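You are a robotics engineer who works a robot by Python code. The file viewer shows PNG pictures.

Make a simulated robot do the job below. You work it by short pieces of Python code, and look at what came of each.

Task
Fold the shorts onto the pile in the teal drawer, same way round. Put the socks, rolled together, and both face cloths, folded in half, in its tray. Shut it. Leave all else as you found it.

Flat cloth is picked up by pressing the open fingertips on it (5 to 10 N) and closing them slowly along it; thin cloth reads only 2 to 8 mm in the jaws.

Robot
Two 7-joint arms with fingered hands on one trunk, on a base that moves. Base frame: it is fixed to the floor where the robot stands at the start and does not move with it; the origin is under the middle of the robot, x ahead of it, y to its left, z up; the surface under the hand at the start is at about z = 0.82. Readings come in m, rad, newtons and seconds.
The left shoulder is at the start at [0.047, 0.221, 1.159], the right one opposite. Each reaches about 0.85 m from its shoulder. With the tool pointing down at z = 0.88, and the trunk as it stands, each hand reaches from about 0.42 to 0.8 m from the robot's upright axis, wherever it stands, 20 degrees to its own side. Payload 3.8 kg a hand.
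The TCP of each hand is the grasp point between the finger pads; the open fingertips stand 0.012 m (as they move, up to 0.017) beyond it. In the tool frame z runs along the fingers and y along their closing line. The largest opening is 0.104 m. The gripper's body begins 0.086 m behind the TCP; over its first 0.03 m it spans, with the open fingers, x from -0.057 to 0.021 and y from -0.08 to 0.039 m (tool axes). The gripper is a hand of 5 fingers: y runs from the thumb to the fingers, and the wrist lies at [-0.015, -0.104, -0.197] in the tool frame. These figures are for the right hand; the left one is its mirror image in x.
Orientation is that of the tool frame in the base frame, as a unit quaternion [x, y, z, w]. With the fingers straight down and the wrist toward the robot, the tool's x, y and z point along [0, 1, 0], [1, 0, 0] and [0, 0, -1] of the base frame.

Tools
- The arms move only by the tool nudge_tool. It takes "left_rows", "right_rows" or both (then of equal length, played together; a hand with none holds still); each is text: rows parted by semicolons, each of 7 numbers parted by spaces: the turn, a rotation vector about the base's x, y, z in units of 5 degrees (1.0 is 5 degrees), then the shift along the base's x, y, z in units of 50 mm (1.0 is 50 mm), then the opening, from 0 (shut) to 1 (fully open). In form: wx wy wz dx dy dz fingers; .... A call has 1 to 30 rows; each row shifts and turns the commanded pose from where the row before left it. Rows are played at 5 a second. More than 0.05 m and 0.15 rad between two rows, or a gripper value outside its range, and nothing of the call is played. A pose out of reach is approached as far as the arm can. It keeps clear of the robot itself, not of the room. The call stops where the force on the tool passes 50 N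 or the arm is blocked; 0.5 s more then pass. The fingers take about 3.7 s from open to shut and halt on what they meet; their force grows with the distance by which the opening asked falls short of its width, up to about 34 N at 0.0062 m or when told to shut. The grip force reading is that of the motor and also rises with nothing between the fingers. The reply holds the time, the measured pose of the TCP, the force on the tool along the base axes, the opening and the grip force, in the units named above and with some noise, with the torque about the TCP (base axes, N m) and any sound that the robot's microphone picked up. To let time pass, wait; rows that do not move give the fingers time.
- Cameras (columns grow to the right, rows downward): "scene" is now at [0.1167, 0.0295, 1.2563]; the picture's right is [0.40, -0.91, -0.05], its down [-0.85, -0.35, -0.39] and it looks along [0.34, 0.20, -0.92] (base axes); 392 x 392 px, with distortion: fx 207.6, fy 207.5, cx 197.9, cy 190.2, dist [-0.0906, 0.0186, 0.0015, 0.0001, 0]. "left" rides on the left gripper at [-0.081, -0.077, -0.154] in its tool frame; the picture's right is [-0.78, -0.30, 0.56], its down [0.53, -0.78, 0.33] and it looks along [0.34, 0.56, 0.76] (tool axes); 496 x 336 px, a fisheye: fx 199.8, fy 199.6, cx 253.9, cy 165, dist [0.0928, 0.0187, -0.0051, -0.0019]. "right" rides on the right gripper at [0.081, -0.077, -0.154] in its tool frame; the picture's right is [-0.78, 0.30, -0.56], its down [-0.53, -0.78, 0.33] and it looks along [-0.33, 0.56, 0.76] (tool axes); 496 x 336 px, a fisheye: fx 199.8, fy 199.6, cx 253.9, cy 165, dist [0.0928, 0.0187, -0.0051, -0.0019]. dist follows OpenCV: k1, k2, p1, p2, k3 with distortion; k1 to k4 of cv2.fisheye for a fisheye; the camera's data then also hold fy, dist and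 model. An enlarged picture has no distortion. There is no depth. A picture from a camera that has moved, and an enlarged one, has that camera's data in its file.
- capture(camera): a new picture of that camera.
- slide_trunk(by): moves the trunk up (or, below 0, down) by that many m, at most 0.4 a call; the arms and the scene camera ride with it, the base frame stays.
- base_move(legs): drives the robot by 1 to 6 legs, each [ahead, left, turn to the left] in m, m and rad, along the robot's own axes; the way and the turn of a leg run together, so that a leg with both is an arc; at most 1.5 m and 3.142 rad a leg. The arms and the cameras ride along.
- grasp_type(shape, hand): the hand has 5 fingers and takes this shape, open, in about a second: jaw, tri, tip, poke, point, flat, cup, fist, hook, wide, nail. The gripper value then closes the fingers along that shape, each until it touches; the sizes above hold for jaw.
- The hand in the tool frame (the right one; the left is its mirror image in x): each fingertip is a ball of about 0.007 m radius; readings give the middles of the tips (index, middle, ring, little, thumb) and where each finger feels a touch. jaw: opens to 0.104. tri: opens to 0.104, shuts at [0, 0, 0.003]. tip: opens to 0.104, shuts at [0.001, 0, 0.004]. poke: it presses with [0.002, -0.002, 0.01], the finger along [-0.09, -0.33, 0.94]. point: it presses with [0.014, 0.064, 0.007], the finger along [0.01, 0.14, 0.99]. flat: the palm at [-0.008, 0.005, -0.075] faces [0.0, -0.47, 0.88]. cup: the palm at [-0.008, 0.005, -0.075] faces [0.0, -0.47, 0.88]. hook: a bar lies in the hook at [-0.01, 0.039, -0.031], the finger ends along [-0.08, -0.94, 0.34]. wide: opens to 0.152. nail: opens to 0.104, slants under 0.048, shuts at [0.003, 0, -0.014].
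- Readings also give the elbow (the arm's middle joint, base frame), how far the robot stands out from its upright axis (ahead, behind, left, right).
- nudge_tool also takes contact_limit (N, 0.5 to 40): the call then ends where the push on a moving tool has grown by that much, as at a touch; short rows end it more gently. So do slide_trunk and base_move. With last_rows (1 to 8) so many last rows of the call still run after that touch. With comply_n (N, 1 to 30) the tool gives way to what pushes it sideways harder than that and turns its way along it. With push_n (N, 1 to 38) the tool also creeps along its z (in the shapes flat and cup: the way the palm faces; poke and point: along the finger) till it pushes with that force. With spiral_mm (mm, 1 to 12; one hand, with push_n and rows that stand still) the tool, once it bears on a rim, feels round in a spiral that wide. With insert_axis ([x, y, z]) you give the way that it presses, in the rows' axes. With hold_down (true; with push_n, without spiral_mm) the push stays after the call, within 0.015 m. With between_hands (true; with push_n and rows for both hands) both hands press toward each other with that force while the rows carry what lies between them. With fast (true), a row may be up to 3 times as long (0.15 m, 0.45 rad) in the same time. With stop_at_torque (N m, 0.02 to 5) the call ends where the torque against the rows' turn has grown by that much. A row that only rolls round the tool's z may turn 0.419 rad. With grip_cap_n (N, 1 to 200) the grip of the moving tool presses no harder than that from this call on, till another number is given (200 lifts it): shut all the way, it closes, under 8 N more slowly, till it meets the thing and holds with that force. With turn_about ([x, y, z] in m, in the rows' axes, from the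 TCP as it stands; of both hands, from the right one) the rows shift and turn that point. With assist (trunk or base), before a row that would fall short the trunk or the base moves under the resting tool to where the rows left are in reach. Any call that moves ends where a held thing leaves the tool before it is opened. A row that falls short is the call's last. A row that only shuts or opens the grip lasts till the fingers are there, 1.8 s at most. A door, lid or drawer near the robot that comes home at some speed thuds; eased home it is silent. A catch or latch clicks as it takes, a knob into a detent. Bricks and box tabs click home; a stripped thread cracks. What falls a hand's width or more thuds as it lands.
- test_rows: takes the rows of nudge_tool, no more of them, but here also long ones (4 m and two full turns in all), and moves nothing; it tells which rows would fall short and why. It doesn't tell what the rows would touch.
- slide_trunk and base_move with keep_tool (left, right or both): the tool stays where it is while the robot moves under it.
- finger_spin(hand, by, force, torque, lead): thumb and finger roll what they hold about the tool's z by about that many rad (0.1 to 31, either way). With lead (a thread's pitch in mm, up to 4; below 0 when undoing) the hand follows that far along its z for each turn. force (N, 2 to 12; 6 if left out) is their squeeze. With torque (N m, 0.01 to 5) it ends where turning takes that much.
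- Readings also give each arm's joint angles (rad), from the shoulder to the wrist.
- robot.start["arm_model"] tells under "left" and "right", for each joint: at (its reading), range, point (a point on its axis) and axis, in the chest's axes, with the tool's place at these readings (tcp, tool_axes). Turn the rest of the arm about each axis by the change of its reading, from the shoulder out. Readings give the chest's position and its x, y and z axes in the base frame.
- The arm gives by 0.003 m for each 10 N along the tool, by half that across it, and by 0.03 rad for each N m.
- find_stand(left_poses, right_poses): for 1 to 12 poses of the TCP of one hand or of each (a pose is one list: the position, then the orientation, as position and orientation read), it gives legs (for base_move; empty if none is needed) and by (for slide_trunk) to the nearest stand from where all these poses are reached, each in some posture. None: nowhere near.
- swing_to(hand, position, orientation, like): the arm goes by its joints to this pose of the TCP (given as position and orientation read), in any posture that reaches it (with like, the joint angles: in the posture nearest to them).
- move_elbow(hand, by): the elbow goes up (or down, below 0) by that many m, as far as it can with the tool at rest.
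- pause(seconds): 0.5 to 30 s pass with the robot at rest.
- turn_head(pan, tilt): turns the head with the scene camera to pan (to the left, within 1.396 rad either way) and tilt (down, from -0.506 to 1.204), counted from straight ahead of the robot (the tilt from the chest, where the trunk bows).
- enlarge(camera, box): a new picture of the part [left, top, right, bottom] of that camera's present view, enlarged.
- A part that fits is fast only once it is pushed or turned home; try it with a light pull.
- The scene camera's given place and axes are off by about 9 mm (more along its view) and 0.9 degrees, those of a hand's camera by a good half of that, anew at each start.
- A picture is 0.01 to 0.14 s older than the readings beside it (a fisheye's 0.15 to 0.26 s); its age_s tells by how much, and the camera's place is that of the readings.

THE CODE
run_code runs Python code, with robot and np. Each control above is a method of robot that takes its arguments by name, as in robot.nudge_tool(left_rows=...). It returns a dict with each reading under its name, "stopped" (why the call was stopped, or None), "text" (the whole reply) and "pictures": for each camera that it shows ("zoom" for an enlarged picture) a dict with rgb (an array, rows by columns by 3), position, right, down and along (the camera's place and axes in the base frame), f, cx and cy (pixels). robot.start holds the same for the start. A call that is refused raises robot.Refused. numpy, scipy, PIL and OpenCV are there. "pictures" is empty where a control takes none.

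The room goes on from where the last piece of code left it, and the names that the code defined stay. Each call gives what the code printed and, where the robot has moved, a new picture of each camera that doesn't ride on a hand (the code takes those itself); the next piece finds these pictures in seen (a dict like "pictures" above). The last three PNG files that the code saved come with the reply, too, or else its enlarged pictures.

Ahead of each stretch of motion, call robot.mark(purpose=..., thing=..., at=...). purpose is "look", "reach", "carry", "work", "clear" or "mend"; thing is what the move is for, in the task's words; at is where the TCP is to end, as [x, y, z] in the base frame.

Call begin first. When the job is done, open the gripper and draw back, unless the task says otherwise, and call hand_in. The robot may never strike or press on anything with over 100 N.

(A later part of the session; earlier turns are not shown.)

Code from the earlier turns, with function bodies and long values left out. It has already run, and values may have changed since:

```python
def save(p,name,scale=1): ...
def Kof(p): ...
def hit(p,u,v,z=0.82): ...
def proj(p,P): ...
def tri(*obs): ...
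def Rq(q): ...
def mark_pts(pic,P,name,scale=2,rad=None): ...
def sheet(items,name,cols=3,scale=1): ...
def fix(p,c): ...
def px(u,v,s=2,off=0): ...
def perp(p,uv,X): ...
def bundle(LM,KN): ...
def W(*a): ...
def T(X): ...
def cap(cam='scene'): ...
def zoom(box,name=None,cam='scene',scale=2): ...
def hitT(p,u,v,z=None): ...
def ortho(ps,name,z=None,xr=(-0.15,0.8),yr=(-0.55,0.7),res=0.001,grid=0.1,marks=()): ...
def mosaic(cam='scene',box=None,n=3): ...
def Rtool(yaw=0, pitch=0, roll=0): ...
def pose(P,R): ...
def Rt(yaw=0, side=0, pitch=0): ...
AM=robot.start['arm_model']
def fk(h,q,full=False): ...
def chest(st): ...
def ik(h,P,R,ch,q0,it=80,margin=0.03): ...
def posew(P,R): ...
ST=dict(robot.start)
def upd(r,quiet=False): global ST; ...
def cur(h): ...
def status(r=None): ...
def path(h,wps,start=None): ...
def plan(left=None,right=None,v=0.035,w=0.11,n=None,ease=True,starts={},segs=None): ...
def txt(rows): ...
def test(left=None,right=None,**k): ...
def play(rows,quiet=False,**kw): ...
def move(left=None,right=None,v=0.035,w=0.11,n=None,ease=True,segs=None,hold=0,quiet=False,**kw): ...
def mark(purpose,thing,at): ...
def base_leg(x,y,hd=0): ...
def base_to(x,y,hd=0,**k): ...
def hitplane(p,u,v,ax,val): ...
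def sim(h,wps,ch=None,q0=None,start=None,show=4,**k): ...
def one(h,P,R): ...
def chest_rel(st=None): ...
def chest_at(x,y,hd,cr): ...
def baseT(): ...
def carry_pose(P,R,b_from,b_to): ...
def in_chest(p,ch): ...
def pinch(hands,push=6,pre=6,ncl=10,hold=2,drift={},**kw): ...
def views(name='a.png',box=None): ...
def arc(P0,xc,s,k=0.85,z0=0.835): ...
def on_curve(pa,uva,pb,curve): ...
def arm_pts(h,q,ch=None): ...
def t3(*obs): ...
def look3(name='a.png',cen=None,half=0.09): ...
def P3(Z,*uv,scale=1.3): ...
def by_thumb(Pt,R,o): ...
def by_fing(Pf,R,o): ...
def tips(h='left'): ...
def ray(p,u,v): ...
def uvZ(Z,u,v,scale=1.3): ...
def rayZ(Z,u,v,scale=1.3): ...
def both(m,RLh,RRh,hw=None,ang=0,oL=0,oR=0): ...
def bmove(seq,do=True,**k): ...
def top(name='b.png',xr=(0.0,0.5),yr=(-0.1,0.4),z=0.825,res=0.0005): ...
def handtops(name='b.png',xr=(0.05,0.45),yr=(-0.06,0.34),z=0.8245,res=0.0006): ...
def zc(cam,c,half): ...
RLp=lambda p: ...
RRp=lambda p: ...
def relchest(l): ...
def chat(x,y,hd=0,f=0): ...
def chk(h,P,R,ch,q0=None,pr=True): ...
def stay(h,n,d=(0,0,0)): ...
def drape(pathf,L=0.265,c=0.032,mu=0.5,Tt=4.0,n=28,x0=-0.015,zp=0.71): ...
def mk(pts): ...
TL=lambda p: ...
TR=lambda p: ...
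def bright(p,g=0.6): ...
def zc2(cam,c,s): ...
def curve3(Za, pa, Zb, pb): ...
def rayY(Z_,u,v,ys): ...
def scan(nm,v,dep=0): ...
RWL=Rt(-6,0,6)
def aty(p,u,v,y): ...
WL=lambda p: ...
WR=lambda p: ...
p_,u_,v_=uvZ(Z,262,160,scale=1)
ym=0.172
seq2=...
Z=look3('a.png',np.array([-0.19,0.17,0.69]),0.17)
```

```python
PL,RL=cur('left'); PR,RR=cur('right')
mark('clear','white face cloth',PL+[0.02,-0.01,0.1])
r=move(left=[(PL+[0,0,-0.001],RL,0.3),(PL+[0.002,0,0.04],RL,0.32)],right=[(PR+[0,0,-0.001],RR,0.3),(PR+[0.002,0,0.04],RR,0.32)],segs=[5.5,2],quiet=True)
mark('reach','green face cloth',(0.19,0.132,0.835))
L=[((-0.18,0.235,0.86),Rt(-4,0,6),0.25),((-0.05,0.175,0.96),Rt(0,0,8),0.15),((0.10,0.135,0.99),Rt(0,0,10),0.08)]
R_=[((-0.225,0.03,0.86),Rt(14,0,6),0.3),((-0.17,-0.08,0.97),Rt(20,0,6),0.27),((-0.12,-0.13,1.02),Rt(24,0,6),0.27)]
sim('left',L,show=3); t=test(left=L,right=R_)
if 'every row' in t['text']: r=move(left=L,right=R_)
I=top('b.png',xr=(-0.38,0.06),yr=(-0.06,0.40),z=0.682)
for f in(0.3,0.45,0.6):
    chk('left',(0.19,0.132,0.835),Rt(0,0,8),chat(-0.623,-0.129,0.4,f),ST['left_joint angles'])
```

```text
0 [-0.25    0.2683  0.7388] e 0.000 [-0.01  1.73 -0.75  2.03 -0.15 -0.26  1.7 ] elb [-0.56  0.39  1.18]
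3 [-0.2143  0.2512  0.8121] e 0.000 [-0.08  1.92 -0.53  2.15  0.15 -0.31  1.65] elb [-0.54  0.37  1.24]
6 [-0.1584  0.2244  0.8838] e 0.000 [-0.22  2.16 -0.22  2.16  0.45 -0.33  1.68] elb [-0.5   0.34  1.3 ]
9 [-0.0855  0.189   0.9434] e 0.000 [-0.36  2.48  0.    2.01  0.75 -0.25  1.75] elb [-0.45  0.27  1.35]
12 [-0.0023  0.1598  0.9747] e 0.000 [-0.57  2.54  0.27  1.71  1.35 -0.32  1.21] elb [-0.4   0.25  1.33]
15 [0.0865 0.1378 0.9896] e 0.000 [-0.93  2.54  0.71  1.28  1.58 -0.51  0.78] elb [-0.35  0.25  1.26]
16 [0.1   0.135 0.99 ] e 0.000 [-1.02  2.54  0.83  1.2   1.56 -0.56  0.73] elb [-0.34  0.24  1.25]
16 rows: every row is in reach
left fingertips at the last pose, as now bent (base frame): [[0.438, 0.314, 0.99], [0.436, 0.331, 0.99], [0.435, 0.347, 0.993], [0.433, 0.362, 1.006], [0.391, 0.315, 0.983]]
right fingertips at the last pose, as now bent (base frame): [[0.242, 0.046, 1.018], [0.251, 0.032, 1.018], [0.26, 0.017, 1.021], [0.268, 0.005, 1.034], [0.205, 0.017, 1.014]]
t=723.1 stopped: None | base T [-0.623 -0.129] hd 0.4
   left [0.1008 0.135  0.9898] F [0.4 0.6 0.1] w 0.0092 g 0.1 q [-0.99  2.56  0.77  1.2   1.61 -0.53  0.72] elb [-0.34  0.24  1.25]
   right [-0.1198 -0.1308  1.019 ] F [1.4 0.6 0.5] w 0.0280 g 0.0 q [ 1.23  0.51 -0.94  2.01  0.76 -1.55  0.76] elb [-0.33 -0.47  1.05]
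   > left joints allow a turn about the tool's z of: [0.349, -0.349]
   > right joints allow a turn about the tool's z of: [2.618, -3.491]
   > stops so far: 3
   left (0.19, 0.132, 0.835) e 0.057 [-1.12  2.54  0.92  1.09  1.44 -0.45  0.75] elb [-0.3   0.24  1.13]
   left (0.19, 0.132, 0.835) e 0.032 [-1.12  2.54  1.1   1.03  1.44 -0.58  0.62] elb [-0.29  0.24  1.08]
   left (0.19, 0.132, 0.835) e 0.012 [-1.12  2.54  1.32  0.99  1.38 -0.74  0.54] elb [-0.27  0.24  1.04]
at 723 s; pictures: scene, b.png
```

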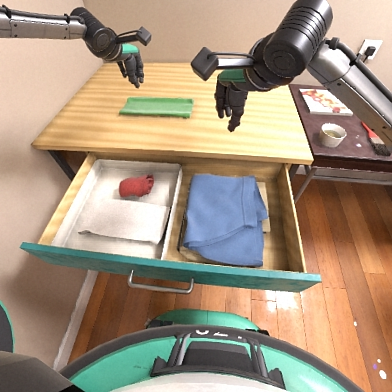

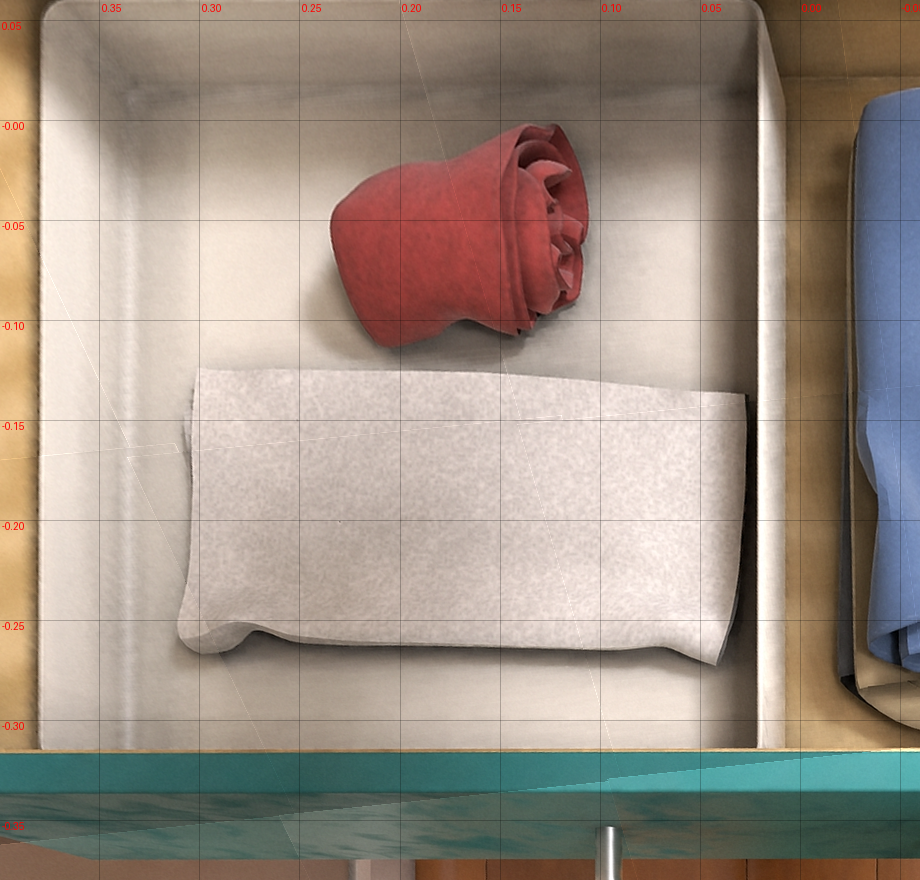

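```python
qL=np.array(ST['left_joint angles'])
print('axis1',AM['left']['axis'][0],AM['left']['point'][0],AM['left']['point'][1])
for f in(0.45,0.6,0.75):
    ch_=chat(-0.623,-0.129,0.4,f); print(f,np.round(T(ch_[0]),3))
    for R in (Rt(0,0,8),Rt(0,0,18),Rt(-15,0,10),Rt(15,0,10)):
        chk('left',(0.19,0.132,0.835),R,ch_,qL)
ch=chest(ST)
print('pinch pose, trunk high'); chk('left',(0.012,0.24,0.833),RWL,ch,qL)
print('loops')
for mid,Rm in(((-0.15,0.26,0.88),Rt(-10,0,10)),((-0.18,0.28,0.87),Rt(-10,0,20)),((-0.12,0.30,0.87),Rt(-20,0,25)),((-0.10,0.32,0.86),Rt(-10,0,30))):
    q,e=sim('left',[(mid,Rm,0.1),((0.0,0.22,0.87),Rt(0,0,20),0.1),((0.10,0.135,0.9),Rt(0,0,10),0.1)],show=0); print(mid,np.round(q,2),e)
```

```text
axis1 [0.0, -1.0, -0.0001] [0.0398, 0.152, 0.0002] [0.0398, 0.221, 0.0002]
0.45 [-0.576 -0.128  1.062]
   left (0.19, 0.132, 0.835) e 0.032 [-1.12  2.54  1.1   1.03  1.44 -0.58  0.62] elb [-0.29  0.24  1.08]
   left (0.19, 0.132, 0.835) e 0.013 [-1.12  2.54  1.04  1.08  1.15 -0.44  0.94] elb [-0.29  0.24  1.08]
   left (0.19, 0.132, 0.835) e 0.028 [-1.12  2.54  1.05  0.95  1.93 -0.46  0.  ] elb [-0.29  0.24  1.08]
   left (0.19, 0.132, 0.835) e 0.037 [-1.12  2.54  1.13  1.12  1.1  -0.73  1.11] elb [-0.29  0.24  1.08]
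0.6 [-0.562 -0.129  1.028]
   left (0.19, 0.132, 0.835) e 0.012 [-1.12  2.54  1.32  0.99  1.38 -0.74  0.54] elb [-0.27  0.24  1.04]
   left (0.19, 0.132, 0.835) e 0.000 [-0.99  2.54  1.    1.11  1.25 -0.49  0.88] elb [-0.28  0.24  1.07]
   left (0.19, 0.132, 0.835) e 0.008 [-1.12  2.54  1.28  0.9   1.8  -0.63 -0.01] elb [-0.27  0.24  1.04]
   left (0.19, 0.132, 0.835) e 0.018 [-1.12  2.54  1.32  1.09  1.07 -0.87  1.  ] elb [-0.27  0.24  1.04]
0.75 [-0.547 -0.129  0.994]
   left (0.19, 0.132, 0.835) e 0.000 [-1.05  2.54  1.4   0.99  1.37 -0.85  0.5 ] elb [-0.26  0.24  1.01]
   left (0.19, 0.132, 0.835) e 0.000 [-0.76  2.54  0.83  1.21  1.36 -0.47  0.91] elb [-0.28  0.24  1.07]
   left (0.19, 0.132, 0.835) e 0.000 [-0.94  2.54  1.14  0.93  1.91 -0.66 -0.01] elb [-0.26  0.24  1.03]
   left (0.19, 0.132, 0.835) e 0.004 [-1.12  2.54  1.53  1.09  1.01 -1.02  0.9 ] elb [-0.26  0.24  1.  ]
pinch pose, trunk high
   left (0.012, 0.24, 0.833) e 0.000 [-1.12  2.28  0.6   1.36  1.56 -0.22  0.53] elb [-0.38  0.31  1.2 ]
loops
(-0.15, 0.26, 0.88) [-1.12  2.54  0.75  1.25  1.29 -0.41  1.01] 0.01332342797062166
(-0.18, 0.28, 0.87) [ 1.06  0.5  -0.64  1.16  0.57 -1.01  0.33] 0.00016036125517639215
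(-0.12, 0.3, 0.87) [-1.12  2.54  0.75  1.25  1.29 -0.41  1.01] 0.013323427970621523
(-0.1, 0.32, 0.86) [ 1.1   0.55 -0.74  1.16  0.63 -0.99  0.38] 0.00016834483581580528
at 723 s; pictures: none, as the robot has not moved
```

```python
for mid,Rm in(((-0.18,0.28,0.87),Rt(-10,0,20)),((-0.10,0.32,0.86),Rt(-10,0,30)),((-0.14,0.30,0.86),Rt(0,0,30)),((-0.14,0.28,0.86),Rt(0,0,38)),((-0.10,0.30,0.86),Rt(5,0,35)),((-0.16,0.27,0.86),Rt(0,0,30))):
    wp=[(mid,Rm,0.1),((0.0,0.2,0.88),Rt(0,0,24),0.1),((0.10,0.135,0.97),Rt(0,0,10),0.1)]
    qm,em=sim('left',wp[:1],show=0); q,e=sim('left',wp,show=0); print(mid,np.round(qm,2),'->',np.round(q,2),round(e,4))
wp=[((-0.14,0.28,0.86),Rt(0,0,38),0.1),((0.0,0.2,0.88),Rt(0,0,24),0.1),((0.10,0.135,0.97),Rt(0,0,10),0.1)]
q,e=sim('left',wp,show=1)
```

```text
(-0.18, 0.28, 0.87) [-0.86  1.11  0.7   2.11  1.12 -0.43  0.08] -> [ 1.16  0.51 -0.6   1.2   0.6  -1.16  0.31] 0.0002
(-0.1, 0.32, 0.86) [-0.5   1.36  0.24  1.76 -1.18  0.06  2.48] -> [ 1.21  0.56 -0.72  1.2   0.67 -1.12  0.37] 0.0002
(-0.14, 0.3, 0.86) [-0.95  1.3   0.6   2.02 -0.2  -0.28  1.54] -> [ 1.22  0.57 -0.75  1.2   0.69 -1.11  0.38] 0.0002
(-0.14, 0.28, 0.86) [-1.11  1.38  0.61  2.05 -0.89 -0.46  2.23] -> [ 1.27  0.61 -0.86  1.2   0.75 -1.08  0.42] 0.0001
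(-0.1, 0.3, 0.86) [-1.12  1.56  0.64  1.95 -0.61 -0.52  2.15] -> [-1.05  2.54  0.83  1.2   1.51 -0.53  0.77] 0.0002
(-0.16, 0.27, 0.86) [-0.96  1.23  0.58  2.14 -0.2  -0.36  1.47] -> [ 1.22  0.58 -0.75  1.2   0.69 -1.11  0.38] 0.0001
0 [0.1008 0.135  0.9898] e 0.000 [-1.02  2.54  0.84  1.2   1.56 -0.56  0.72] elb [-0.34  0.24  1.24]
1 [0.0799 0.1474 0.9809] e 0.000 [-0.96  2.46  0.77  1.34  1.43 -0.52  0.85] elb [-0.36  0.26  1.25]
2 [0.0414 0.1703 0.9639] e 0.000 [-0.87  2.32  0.66  1.56  1.15 -0.47  1.09] elb [-0.39  0.3   1.26]
3 [0.0074 0.1906 0.948 ] e 0.000 [-0.83  2.17  0.62  1.72  0.89 -0.48  1.25] elb [-0.42  0.33  1.24]
4 [-0.0224  0.2084  0.9333] e 0.000 [-0.82  2.01  0.61  1.84  0.69 -0.5   1.31] elb [-0.45  0.35  1.22]
5 [-0.0482  0.2239  0.9197] e 0.000 [-0.82  1.86  0.6   1.92  0.53 -0.51  1.33] elb [-0.49  0.37  1.2 ]
6 [-0.0703  0.2372  0.9075] e 0.000 [-0.83  1.72  0.59  1.99  0.4  -0.5   1.34] elb [-0.52  0.38  1.17]
7 [-0.0888  0.2485  0.8965] e 0.000 [-0.85  1.61  0.59  2.03  0.27 -0.48  1.35] elb [-0.55  0.38  1.15]
8 [-0.1041  0.2578  0.8868] e 0.000 [-0.86  1.51  0.58  2.05  0.14 -0.45  1.39] elb [-0.57  0.39  1.14]
9 [-0.1163  0.2653  0.8786] e 0.000 [-0.86  1.43  0.55  2.07  0.01 -0.41  1.44] elb [-0.59  0.38  1.12]
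10 [-0.1257  0.2711  0.8718] e 0.000 [-0.83  1.36  0.5   2.07 -0.13 -0.38  1.5 ] elb [-0.61  0.38  1.11]
11 [-0.1325  0.2753  0.8664] e 0.000 [-0.79  1.28  0.45  2.07 -0.24 -0.35  1.54] elb [-0.62  0.38  1.1 ]
12 [-0.137   0.2781  0.8627] e 0.000 [-0.74  1.21  0.4   2.07 -0.34 -0.32  1.55] elb [-0.63  0.37  1.08]
13 [-0.1394  0.2796  0.8605] e 0.000 [-0.69  1.13  0.36  2.06 -0.41 -0.29  1.55] elb [-0.65  0.36  1.06]
14 [-0.1398  0.2799  0.86  ] e 0.000 [-0.66  1.09  0.34  2.05 -0.45 -0.27  1.55] elb [-0.65  0.36  1.05]
15 [-0.132   0.2756  0.8607] e 0.000 [-0.65  1.18  0.32  2.05 -0.39 -0.32  1.57] elb [-0.63  0.37  1.07]
16 [-0.1154  0.2663  0.8624] e 0.000 [-0.56  1.3   0.22  2.03 -0.32 -0.38  1.61] elb [-0.6   0.38  1.09]
17 [-0.0927  0.2535  0.8649] e 0.000 [-0.15  1.43 -0.2   1.99 -0.24 -0.44  1.64] elb [-0.57  0.38  1.11]
18 [-0.0666  0.2388  0.8682] e 0.000 [ 0.22  1.33 -0.47  1.94  0.04 -0.48  1.31] elb [-0.55  0.37  1.08]
19 [-0.04    0.2236  0.872 ] e 0.000 [ 0.45  1.23 -0.61  1.87  0.24 -0.54  1.08] elb [-0.52  0.36  1.06]
20 [-0.0157  0.2094  0.8763] e 0.000 [ 0.6   1.14 -0.69  1.8   0.36 -0.61  0.93] elb [-0.5   0.35  1.05]
21 [0.0038 0.1977 0.8811] e 0.000 [ 0.72  1.06 -0.74  1.73  0.45 -0.67  0.82] elb [-0.47  0.34  1.04]
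22 [0.0209 0.187  0.8887] e 0.000 [ 0.81  0.99 -0.78  1.67  0.52 -0.74  0.74] elb [-0.45  0.33  1.04]
23 [0.0375 0.1766 0.8997] e 0.000 [ 0.9   0.92 -0.8   1.59  0.59 -0.81  0.66] elb [-0.43  0.31  1.04]
24 [0.0534 0.1664 0.9135] e 0.000 [ 0.99  0.85 -0.82  1.52  0.64 -0.88  0.6 ] elb [-0.41  0.3   1.04]
25 [0.0687 0.1564 0.9295] e 0.000 [ 1.08  0.78 -0.83  1.43  0.68 -0.95  0.54] elb [-0.39  0.28  1.05]
26 [0.0834 0.1465 0.9473] e 0.000 [ 1.17  0.71 -0.85  1.34  0.72 -1.01  0.48] elb [-0.37  0.27  1.06]
27 [0.0946 0.1388 0.9623] e 0.000 [ 1.24  0.65 -0.85  1.25  0.74 -1.06  0.44] elb [-0.35  0.25  1.07]
28 [0.1   0.135 0.97 ] e 0.000 [ 1.27  0.61 -0.86  1.2   0.75 -1.08  0.42] elb [-0.34  0.25  1.07]
at 723 s; pictures: none, as the robot has not moved
```

```python
mark('mend','green face cloth',(-0.165,0.272,0.862))
r=move(left=[((-0.165,0.272,0.862),Rt(0,0,28),0.08)])
for wp in ([((0.0,0.2,0.88),Rt(0,0,20),0.08),((0.12,0.135,0.97),Rt(0,0,10),0.08)],
           [((-0.08,0.2,0.87),Rt(5,0,18),0.08),((0.12,0.135,0.97),Rt(0,0,10),0.08)],
           [((-0.06,0.22,0.865),Rt(10,0,15),0.08),((0.12,0.135,0.97),Rt(0,0,10),0.08)]):
    q,e=sim('left',wp,show=2); print()
```

```text
t=725.6 stopped: None | base T [-0.623 -0.129] hd 0.4
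   left [-0.1655  0.2721  0.8625] F [-0.2 -0.1 -0.4] w 0.0092 g 0.1 q [-0.91  1.17  0.59  2.16  0.09 -0.37  1.16] elb [-0.65  0.37  1.09]
   right [-0.1195 -0.1305  1.0195] F [1.6 0.4 0.3] w 0.0280 g 0.1 q [ 1.23  0.51 -0.94  2.01  0.76 -1.55  0.76] elb [-0.33 -0.47  1.06]
   > left joints allow a turn about the tool's z of: [0.175, -4.887]
   > stops so far: 3
0 [-0.1655  0.2721  0.8625] e 0.000 [-0.9   1.17  0.58  2.16  0.08 -0.37  1.16] elb [-0.65  0.37  1.09]
2 [-0.118   0.2529  0.864 ] e 0.000 [-0.61  1.44  0.28  2.07  0.04 -0.46  1.4 ] elb [-0.58  0.38  1.12]
4 [-0.0584  0.2272  0.87  ] e 0.000 [-0.83  1.95  0.39  1.91 -0.04 -0.49  1.94] elb [-0.47  0.36  1.2 ]
6 [-0.0033  0.2016  0.8793] e 0.000 [-0.91  2.22  0.45  1.73  0.16 -0.43  2.  ] elb [-0.41  0.32  1.23]
8 [0.0474 0.176  0.901 ] e 0.000 [-0.89  2.52  0.36  1.52  0.48 -0.28  1.98] elb [-0.36  0.26  1.26]
10 [0.0941 0.1504 0.9412] e 0.000 [-1.02  2.54  0.68  1.26  1.39 -0.39  0.96] elb [-0.34  0.25  1.24]
12 [0.12  0.135 0.97 ] e 0.009 [-1.12  2.54  0.93  1.13  1.5  -0.56  0.7 ] elb [-0.33  0.24  1.22]

0 [-0.1655  0.2721  0.8625] e 0.000 [-0.9   1.17  0.58  2.16  0.08 -0.37  1.16] elb [-0.65  0.37  1.09]
2 [-0.1295  0.2363  0.8642] e 0.000 [-0.65  1.46  0.31  2.14  0.08 -0.57  1.41] elb [-0.58  0.38  1.12]
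4 [-0.0794  0.1997  0.8701] e 0.000 [-0.77  2.04  0.35  2.02  0.2  -0.65  1.89] elb [-0.45  0.35  1.23]
6 [-0.0267  0.1742  0.8839] e 0.000 [-0.83  2.28  0.42  1.84  0.41 -0.55  1.89] elb [-0.4   0.31  1.25]
8 [0.0279 0.1526 0.9097] e 0.000 [-0.83  2.53  0.39  1.62  0.72 -0.38  1.8 ] elb [-0.36  0.25  1.28]
10 [0.0847 0.1385 0.9451] e 0.000 [-1.    2.54  0.69  1.31  1.35 -0.44  1.02] elb [-0.34  0.25  1.25]
12 [0.12  0.135 0.97 ] e 0.009 [-1.12  2.54  0.93  1.13  1.5  -0.56  0.7 ] elb [-0.33  0.24  1.22]

0 [-0.1655  0.2721  0.8625] e 0.000 [-0.9   1.17  0.58  2.16  0.08 -0.37  1.16] elb [-0.65  0.37  1.09]
2 [-0.1213  0.2501  0.863 ] e 0.000 [-0.65  1.52  0.31  2.1   0.11 -0.57  1.46] elb [-0.57  0.39  1.13]
4 [-0.0647  0.2223  0.8648] e 0.000 [-0.79  2.1   0.35  1.93  0.32 -0.63  1.89] elb [-0.44  0.34  1.23]
6 [-0.0109  0.1964  0.8752] e 0.000 [-0.86  2.33  0.41  1.74  0.52 -0.51  1.86] elb [-0.39  0.3   1.25]
8 [0.0412 0.1716 0.9024] e 0.000 [-0.88  2.54  0.4   1.52  0.86 -0.35  1.66] elb [-0.36  0.25  1.27]
10 [0.0912 0.1482 0.942 ] e 0.000 [-1.03  2.54  0.71  1.26  1.4  -0.45  0.96] elb [-0.34  0.25  1.24]
12 [0.12  0.135 0.97 ] e 0.009 [-1.12  2.54  0.93  1.13  1.5  -0.56  0.7 ] elb [-0.33  0.24  1.22]
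at 726 s; pictures: scene
```

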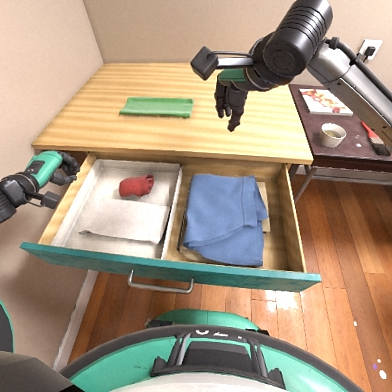

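```python
def elb(h,q,ch): return T(ch[0]+ch[1]@fk(h,q,True)[2][3])
def lower(h,q,dz,ch):
    q=np.array(q,float); P_,R_=fk(h,q); Pw=ch[0]+ch[1]@P_; Rw=ch[1]@R_; z0=elb(h,q,ch)[2]; prev=None
    for k in range(400):
        p_,r_,pts,axs=fk(h,q,True); J=np.concatenate([np.cross(axs,p_-pts).T,axs.T]); n=np.linalg.svd(J)[2][-1]
        if elb(h,q+0.01*n,ch)[2]>elb(h,q-0.01*n,ch)[2]: n=-n
        q,e=ik(h,Pw,Rw,ch,q+0.02*n)
        if elb(h,q,ch)[2]<=z0-dz: break
    return q
ch=chest(ST); qL=ST['left_joint angles']
wp=[((0.0,0.2,0.88),Rt(0,0,20),0.08),((0.12,0.135,0.97),Rt(0,0,10),0.08)]
for dz in(0.02,0.04,0.06,0.09):
    q1=lower('left',qL,dz,ch); print(dz,np.round(q1,2),elb('left',q1,ch))
    for wp_ in (wp,[((-0.04,0.26,0.865),Rt(0,0,28),0.08),((0.06,0.2,0.89),Rt(0,0,18),0.08),wp[1]]):
        o=plan(left=wp_)['left']; q=q1.copy(); m=0
        for P_,R_ in zip(o[1],o[2].as_matrix()):
            q,e=ik('left',W(P_),R_,ch,q); m=max(m,q[1])
        print('   max q2 %.2f'%m,np.round(q,2))
```

```text
0.02 [-0.8   1.1   0.52  2.16  0.23 -0.38  0.94] [-0.6616  0.3594  1.067 ]
   max q2 1.34 [ 1.27  0.5  -0.74  1.06  0.68 -1.08  0.32]
   max q2 1.30 [ 1.31  0.53 -0.83  1.06  0.74 -1.05  0.35]
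0.04 [-0.71  1.02  0.49  2.16  0.36 -0.4   0.75] [-0.6681  0.3493  1.0467]
   max q2 1.22 [ 1.25  0.48 -0.69  1.06  0.65 -1.09  0.29]
   max q2 1.19 [ 1.27  0.51 -0.75  1.06  0.69 -1.07  0.32]
0.06 [-0.65  0.95  0.46  2.16  0.46 -0.43  0.58] [-0.673   0.3383  1.0278]
   max q2 1.10 [ 1.23  0.46 -0.63  1.06  0.6  -1.11  0.27]
   max q2 1.08 [ 1.24  0.47 -0.67  1.06  0.63 -1.1   0.28]
0.09 [-0.55  0.83  0.45  2.16  0.6  -0.49  0.35] [-0.678   0.3169  0.997 ]
   max q2 0.91 [ 1.19  0.4  -0.52  1.06  0.53 -1.14  0.22]
   max q2 0.92 [ 1.2   0.42 -0.54  1.06  0.54 -1.13  0.23]
at 726 s; pictures: none, as the robot has not moved
```

```python
r=upd(robot.move_elbow(hand='left',by=-0.07),True)
wp=[((0.0,0.2,0.895),Rt(0,0,20),0.08),((0.135,0.133,0.985),Rt(0,0,10),0.08)]
q,e=sim('left',wp,show=4)
chk('left',(0.19,0.132,0.835),Rt(0,0,8),chat(-0.623,-0.129,0.4,0.5),q)
mark('reach','green face cloth',(0.19,0.132,0.835))
if q[1]<1.0:
    r=move(left=wp)
    r=upd(robot.slide_trunk(by=-0.10))
    print(ST['stands out'],T(ST['chest position']))
Z=look3('a.png',np.array([0.2,0.13,0.83]),0.17)
I=ortho(mosaic('left',(100,0,440,336),3),'b.png',z=0.829,xr=(0.08,0.36),yr=(-0.05,0.32),res=0.0005,grid=0.05,marks=[cur('left')[0]])
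```

```text
0 [-0.1648  0.2718  0.8618] e 0.000 [-0.61  0.91  0.45  2.16  0.51 -0.44  0.49] elb [-0.68  0.33  1.02]
4 [-0.0562  0.2255  0.8782] e 0.000 [ 0.19  1.02 -0.17  1.92  0.51 -0.72  0.59] elb [-0.54  0.34  1.  ]
8 [0.0552 0.1737 0.9212] e 0.000 [ 0.84  0.7  -0.5   1.5   0.57 -1.    0.38] elb [-0.41  0.27  1.  ]
12 [0.135 0.133 0.985] e 0.000 [ 1.3   0.39 -0.6   0.94  0.59 -1.1   0.21] elb [-0.32  0.19  1.07]
   left (0.19, 0.132, 0.835) e 0.000 [ 1.49  0.32 -0.59  0.77  0.58 -1.04  0.15] elb [-0.26  0.17  0.96]
t=729.8 stopped: None | base T [-0.623 -0.129] hd 0.4
   left [0.1344 0.1331 0.9853] F [-0.1  0.4  0.1] w 0.0092 g 0.1 q [ 1.29  0.38 -0.57  0.95  0.56 -1.12  0.2 ] elb [-0.32  0.19  1.07]
   right [-0.1193 -0.1304  1.0191] F [1.6 0.4 0.4] w 0.0280 g 0.0 q [ 1.23  0.51 -0.94  2.01  0.77 -1.55  0.75] elb [-0.33 -0.47  1.05]
   > left joints allow a turn about the tool's z of: [0.698, -1.047]
   > stops so far: 3
t=731.5 stopped: None | base T [-0.623 -0.129] hd 0.4
   left [0.1342 0.1329 0.8878] F [ 0.3 -0.1 -0.2] w 0.0092 g 0.2 q [ 1.25  0.34 -0.31  1.23  0.4  -1.3   0.16] elb [-0.3   0.19  0.92]
   right [-0.1206 -0.1306  0.922 ] F [1.5 0.1 0.2] w 0.0280 g 0.1 q [ 1.17  0.36 -0.73  2.14  0.61 -1.78  0.66] elb [-0.3  -0.43  0.89]
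   > stops so far: 3
[0.81, 0.36, 0.38, 0.37] [-0.5784 -0.1278  1.0572]
at 732 s; pictures: scene, a.png, b.png
```

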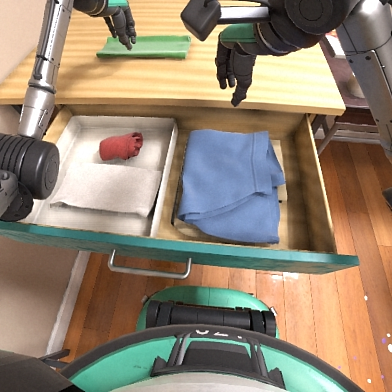

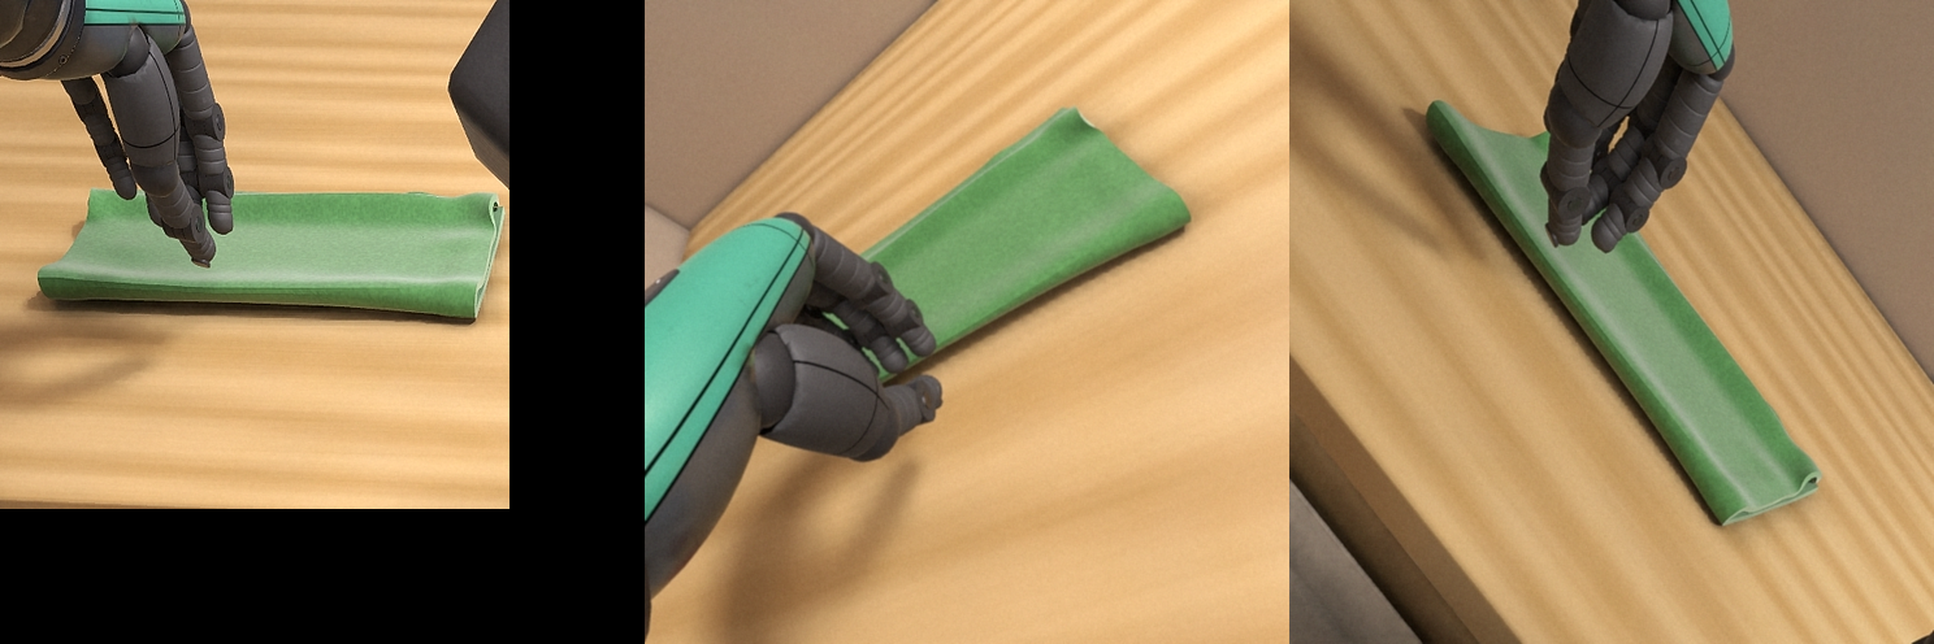

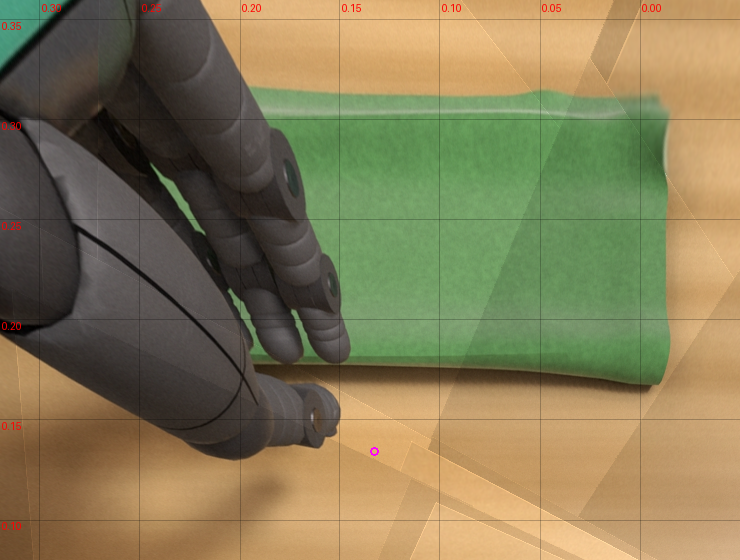

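```python
RG=Rt(0,0,4)
wp=[((0.195,0.13,0.865),RG,0.05),((0.205,0.13,0.835),RG,0.05),((0.042,0.142,0.835),RG,0.05),((0.03,0.19,0.90),RWL,0.2)]
q,e=sim('left',wp,show=2); t=test(left=wp)
```

```text
0 [0.1342 0.1329 0.8878] e 0.000 [ 1.25  0.34 -0.31  1.22  0.4  -1.3   0.16] elb [-0.3   0.19  0.92]
2 [0.1849 0.1302 0.8739] e 0.000 [ 1.53  0.21 -0.36  0.66  0.4  -1.13  0.04] elb [-0.26  0.15  0.99]
3 [0.2014 0.13   0.8491] e 0.005 [ 1.77  0.09 -0.4   0.1   0.46 -0.88 -0.08] elb [-0.25  0.11  1.06]
4 [0.2014 0.1301 0.835 ] e 0.006 [ 1.76  0.09 -0.46  0.09  0.52 -0.85 -0.08] elb [-0.25  0.11  1.05]
5 [0.1745 0.131  0.835 ] e 0.017 [ 1.77  0.1  -0.46  0.06  0.53 -0.88 -0.1 ] elb [-0.25  0.11  1.06]
6 [0.1322 0.1329 0.835 ] e 0.052 [ 1.78  0.11 -0.47  0.06  0.56 -0.96 -0.12] elb [-0.25  0.11  1.06]
7 [0.0873 0.1356 0.835 ] e 0.089 [ 1.79  0.12 -0.49  0.06  0.59 -1.04 -0.14] elb [-0.25  0.12  1.06]
8 [0.0528 0.1392 0.835 ] e 0.117 [ 1.8   0.14 -0.51  0.06  0.63 -1.11 -0.17] elb [-0.25  0.12  1.06]
9 [0.0394 0.1447 0.837 ] e 0.127 [ 1.81  0.16 -0.52  0.06  0.66 -1.14 -0.21] elb [-0.25  0.13  1.06]
10 [0.0332 0.1614 0.859 ] e 0.130 [ 1.85  0.21 -0.51  0.06  0.72 -1.18 -0.31] elb [-0.25  0.14  1.08]
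11 [0.0304 0.1802 0.8861] e 0.128 [ 1.9   0.26 -0.5   0.06  0.76 -1.24 -0.4 ] elb [-0.26  0.16  1.09]
12 [0.03 0.19 0.9 ] e 0.125 [ 1.92  0.29 -0.5   0.06  0.78 -1.26 -0.44] elb [-0.26  0.16  1.1 ]
12 rows: left hand would fall short: row 3 (row 3: the arm is stretched; short by 0.006 m and 0.0 rad; another posture of the arm reaches the last pose; with assist the robot looks for a place from which the rows are in reach)
left fingertips at the last pose, as now bent (base frame): [[0.35, 0.359, 0.894], [0.349, 0.376, 0.894], [0.35, 0.392, 0.898], [0.35, 0.407, 0.911], [0.327, 0.365, 0.893]]
at 732 s; pictures: scene
```

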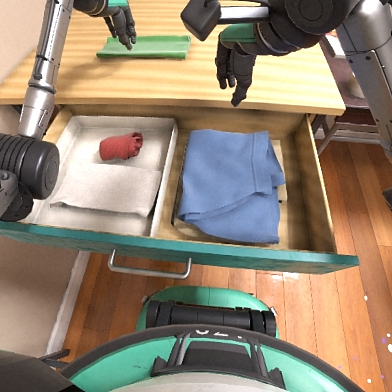

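```python
RG=Rt(0,0,11)
wp=[((0.19,0.13,0.865),RG,0.05),((0.198,0.13,0.835),RG,0.05),((0.036,0.142,0.835),RG,0.05),((0.03,0.19,0.90),RWL,0.2)]
q,e=sim('left',wp,show=1); t=test(left=wp)
```

```text
0 [0.1342 0.1329 0.8878] e 0.000 [ 1.25  0.34 -0.31  1.22  0.4  -1.3   0.16] elb [-0.3   0.19  0.92]
1 [0.1541 0.1317 0.8857] e 0.000 [ 1.31  0.31 -0.33  1.09  0.39 -1.24  0.13] elb [-0.29  0.18  0.93]
2 [0.183  0.1302 0.8725] e 0.000 [ 1.4   0.25 -0.34  0.87  0.38 -1.11  0.09] elb [-0.27  0.16  0.95]
3 [0.1961 0.13   0.8448] e 0.000 [ 1.43  0.22 -0.35  0.73  0.38 -1.    0.06] elb [-0.27  0.15  0.96]
4 [0.1926 0.1302 0.835 ] e 0.000 [ 1.39  0.23 -0.35  0.76  0.38 -1.    0.07] elb [-0.27  0.15  0.95]
5 [0.1634 0.1312 0.835 ] e 0.000 [ 1.25  0.3  -0.34  1.03  0.38 -1.11  0.13] elb [-0.29  0.17  0.92]
6 [0.1203 0.133  0.835 ] e 0.000 [ 1.1   0.37 -0.31  1.32  0.38 -1.22  0.19] elb [-0.32  0.19  0.88]
7 [0.0761 0.1358 0.835 ] e 0.000 [ 0.96  0.44 -0.27  1.56  0.4  -1.3   0.24] elb [-0.35  0.21  0.86]
8 [0.0441 0.1394 0.835 ] e 0.000 [ 0.86  0.49 -0.23  1.71  0.42 -1.35  0.27] elb [-0.37  0.23  0.85]
9 [0.0345 0.145  0.8373] e 0.000 [ 0.84  0.51 -0.21  1.74  0.45 -1.37  0.25] elb [-0.38  0.23  0.85]
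10 [0.0315 0.1617 0.8595] e 0.000 [ 0.9   0.54 -0.18  1.71  0.54 -1.44  0.18] elb [-0.37  0.24  0.86]
11 [0.0302 0.1803 0.8863] e 0.000 [ 0.98  0.57 -0.16  1.67  0.62 -1.5   0.11] elb [-0.36  0.25  0.88]
12 [0.03 0.19 0.9 ] e 0.000 [ 1.02  0.58 -0.15  1.63  0.65 -1.53  0.08] elb [-0.35  0.25  0.89]
12 rows: every row is in reach
left fingertips at the last pose, as now bent (base frame): [[0.349, 0.359, 0.894], [0.349, 0.376, 0.894], [0.35, 0.392, 0.898], [0.35, 0.407, 0.911], [0.326, 0.365, 0.893]]
at 732 s; pictures: scene
```

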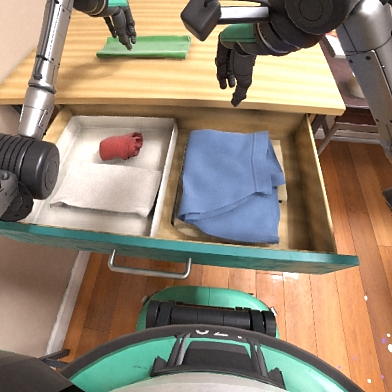

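```python
r=upd(robot.move_elbow(hand='left',by=0.07))
q,e=sim('left',wp,show=2)
ch=chest(ST); qq,_=sim('left',wp[:3],show=0); print(elb('left',qq,ch))
if elb('left',qq,ch)[2]>0.9:
    r=move(left=[((0.186,0.13,0.868),RG,0.05),((0.196,0.13,0.843),RG,0.05)],quiet=True)
    mark('carry','green face cloth',(0.036,0.142,0.835))
    r=play({'left':np.vstack([stay('left',4),stay('left',14,(-0.16,0.011,0))])},push_n=4)
I=top('b.png',xr=(-0.06,0.3),yr=(-0.06,0.34),z=0.829)
```

```text
t=733.0 stopped: None | base T [-0.623 -0.129] hd 0.4
   left [0.1344 0.1333 0.8851] F [ 0.3 -0.2 -0.2] w 0.0092 g 0.0 q [ 1.51  0.66 -0.96  1.23  0.84 -1.1   0.47] elb [-0.3   0.26  0.98]
   right [-0.1195 -0.1309  0.9195] F [1.2 0.4 0.5] w 0.0280 g 0.0 q [ 1.17  0.36 -0.73  2.14  0.61 -1.78  0.66] elb [-0.3  -0.43  0.89]
   > stops so far: 3
0 [0.1344 0.1333 0.8851] e 0.000 [ 1.51  0.66 -0.96  1.22  0.84 -1.1   0.46] elb [-0.3   0.25  0.98]
2 [0.1836 0.1302 0.8714] e 0.000 [ 1.58  0.47 -0.98  0.87  0.84 -0.97  0.33] elb [-0.28  0.21  0.99]
4 [0.1922 0.1302 0.835 ] e 0.000 [ 1.55  0.43 -0.99  0.78  0.84 -0.88  0.3 ] elb [-0.27  0.2   0.98]
6 [0.1195 0.1331 0.835 ] e 0.000 [ 1.39  0.72 -0.98  1.33  0.77 -1.01  0.55] elb [-0.32  0.27  0.96]
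8 [0.0439 0.1394 0.835 ] e 0.000 [ 1.27  0.96 -0.95  1.72  0.76 -1.07  0.71] elb [-0.38  0.32  0.96]
10 [0.0315 0.1618 0.8596] e 0.000 [ 1.31  1.03 -0.92  1.72  0.93 -1.1   0.57] elb [-0.39  0.33  0.98]
12 [0.03 0.19 0.9 ] e 0.000 [ 1.39  1.05 -0.88  1.64  1.09 -1.18  0.38] elb [-0.38  0.34  0.99]
[-0.3828  0.326   0.9616]
t=738.4 stopped: None | base T [-0.623 -0.129] hd 0.4
   left [0.0411 0.1408 0.8316] F [2.3 0.1 8.4] w 0.0045 g 2.3 q [ 1.2   0.95 -0.88  1.74  0.73 -1.08  0.7 ] elb [-0.38  0.32  0.95]
   right [-0.1202 -0.1309  0.9199] F [1.3 0.6 0.6] w 0.0280 g 0.0 q [ 1.17  0.36 -0.73  2.14  0.61 -1.78  0.66] elb [-0.3  -0.43  0.89]
   > left joints allow a turn about the tool's z of: [2.094, -2.618]
   > stops so far: 3
at 738 s; pictures: scene, b.png
```

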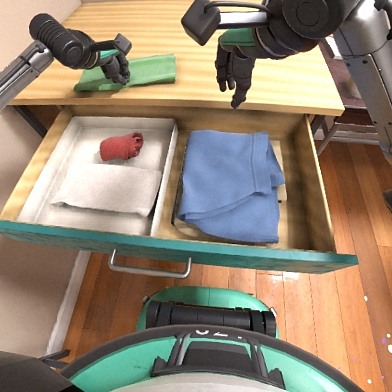

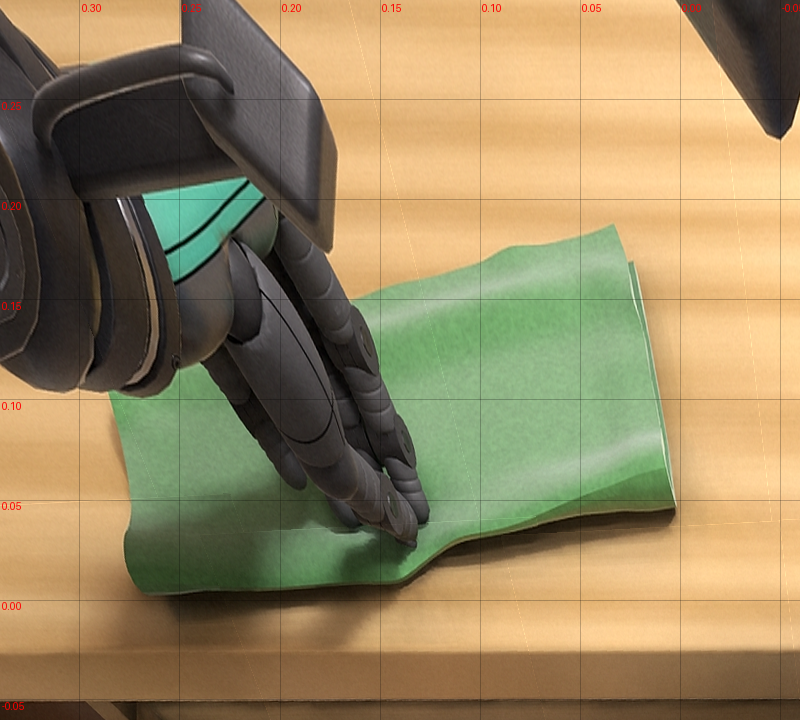

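```python
P,R=cur('left'); PR,RR=cur('right')
GL=Rt(2,0,6); GR=Rt(26,0,6)
mark('reach','green face cloth',(0.012,0.235,0.833))
L=[(P+[0,0.004,0.03],R,0.12),((0.02,0.215,0.875),GL,0.28),((0.010,0.236,0.862),GL,0.3)]
R_=[((-0.09,-0.10,0.915),RR,0.28),((0.015,0.015,0.885),GR,0.3),((0.042,0.042,0.862),GR,0.3)]
sim('left',L,show=3); sim('right',R_,show=3); t=test(left=L,right=R_)
if 'every row' in t['text']: r=move(left=L,right=R_)
Z=look3('a.png',np.array([0.06,0.14,0.83]),0.16)
handtops('b.png',xr=(-0.04,0.22),yr=(-0.04,0.32),z=0.829)
```

```text
0 [0.0411 0.1408 0.8316] e 0.000 [ 1.2   0.95 -0.88  1.73  0.73 -1.08  0.7 ] elb [-0.38  0.32  0.95]
3 [0.0336 0.1738 0.8714] e 0.000 [ 1.27  1.   -0.83  1.71  0.87 -1.17  0.6 ] elb [-0.39  0.33  0.97]
6 [0.01  0.236 0.862] e 0.000 [ 1.21  1.15 -0.8   1.7   1.01 -1.12  0.5 ] elb [-0.42  0.35  0.98]
0 [-0.1202 -0.1309  0.9199] e 0.000 [ 1.16  0.36 -0.73  2.14  0.61 -1.78  0.66] elb [-0.3  -0.43  0.89]
3 [-0.0652 -0.0732  0.91  ] e 0.000 [ 1.26  0.2  -0.83  1.84  0.54 -1.65  0.62] elb [-0.28 -0.38  0.91]
6 [-0.0015 -0.0024  0.8922] e 0.000 [ 1.38 -0.01 -0.89  1.39  0.5  -1.44  0.55] elb [-0.27 -0.32  0.93]
9 [0.042 0.042 0.862] e 0.000 [ 1.46 -0.19 -0.91  0.99  0.48 -1.23  0.48] elb [-0.27 -0.27  0.96]
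9 rows: every row is in reach
left fingertips at the last pose, as now bent (base frame): [[0.322, 0.403, 0.854], [0.318, 0.42, 0.855], [0.312, 0.435, 0.856], [0.311, 0.45, 0.869], [0.31, 0.408, 0.857]]
right fingertips at the last pose, as now bent (base frame): [[0.382, 0.236, 0.86], [0.391, 0.222, 0.86], [0.4, 0.207, 0.864], [0.408, 0.196, 0.876], [0.349, 0.208, 0.856]]
t=740.7 stopped: None | base T [-0.623 -0.129] hd 0.4
   left [0.0092 0.2358 0.8567] F [ 0.4 -0.1 -0.2] w 0.0305 g 0.0 q [ 1.19  1.15 -0.78  1.71  1.   -1.12  0.5 ] elb [-0.42  0.35  0.98]
   right [0.0427 0.0421 0.862 ] F [1.3 0.5 0.5] w 0.0294 g 0.1 q [ 1.6  -0.12 -1.16  0.99  0.71 -1.16  0.6 ] elb [-0.26 -0.29  0.99]
   > left joints allow a turn about the tool's z of: [1.92, -2.618]
   > right joints allow a turn about the tool's z of: [0.698, -0.873]
   > stops so far: 3
at 741 s; pictures: scene, a.png, b.png
```

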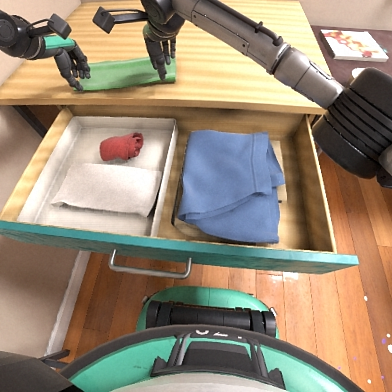

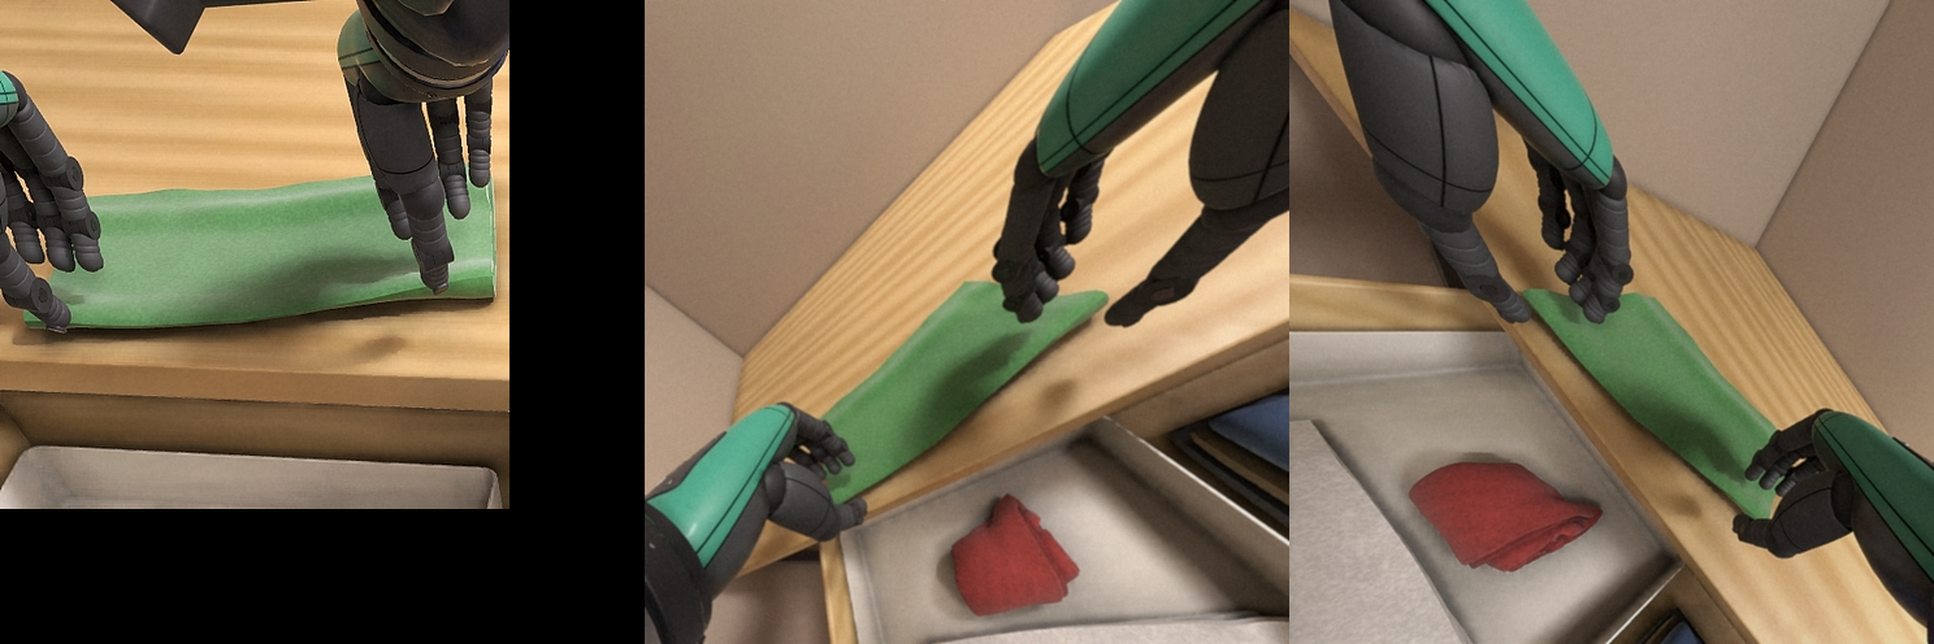

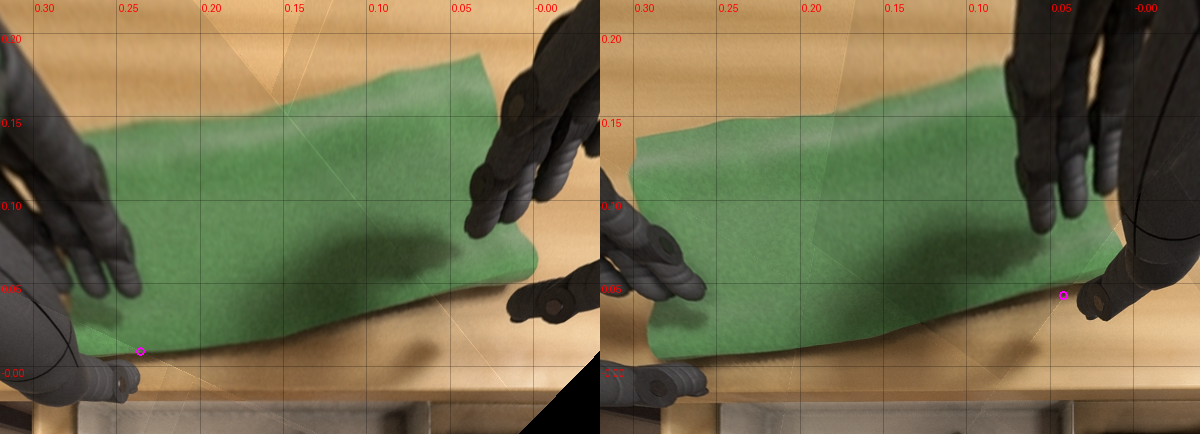

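```python
r=move(left=[((0.017,0.235,0.842),GL,0.3)],right=[((0.055,0.046,0.840),GR,0.3)],n=3,quiet=True)
r=pinch(['left','right'],push=5,pre=4,ncl=7,hold=2,drift={'left':(0.008,0.0,0),'right':(0.007,0.003,0)})
Z=[zc2('left',cur('left')[0],50),zc2('left',cur('right')[0],35),zc2('right',cur('left')[0],35),zc2('right',cur('right')[0],50)]
sheet(Z,'a.png',4,1)
```

```text
t=744.9 stopped: None | base T [-0.623 -0.129] hd 0.4
   left [0.0252 0.2345 0.8329] F [ 0.7 -0.9  5.9] w 0.0042 g 34.0 q [ 1.17  1.1  -0.8   1.64  0.96 -1.06  0.49] elb [-0.41  0.35  0.97]
   right [0.0602 0.0519 0.8327] F [0.2 4.2 5.6] w 0.0067 g 33.6 q [ 1.63 -0.18 -1.27  0.8   0.8  -1.01  0.58] elb [-0.26 -0.27  1.  ]
   > left joints allow a turn about the tool's z of: [1.571, -2.443]
   > right joints allow a turn about the tool's z of: [0.524, -0.524]
   > stops so far: 3
at 745 s; pictures: scene, a.png
```

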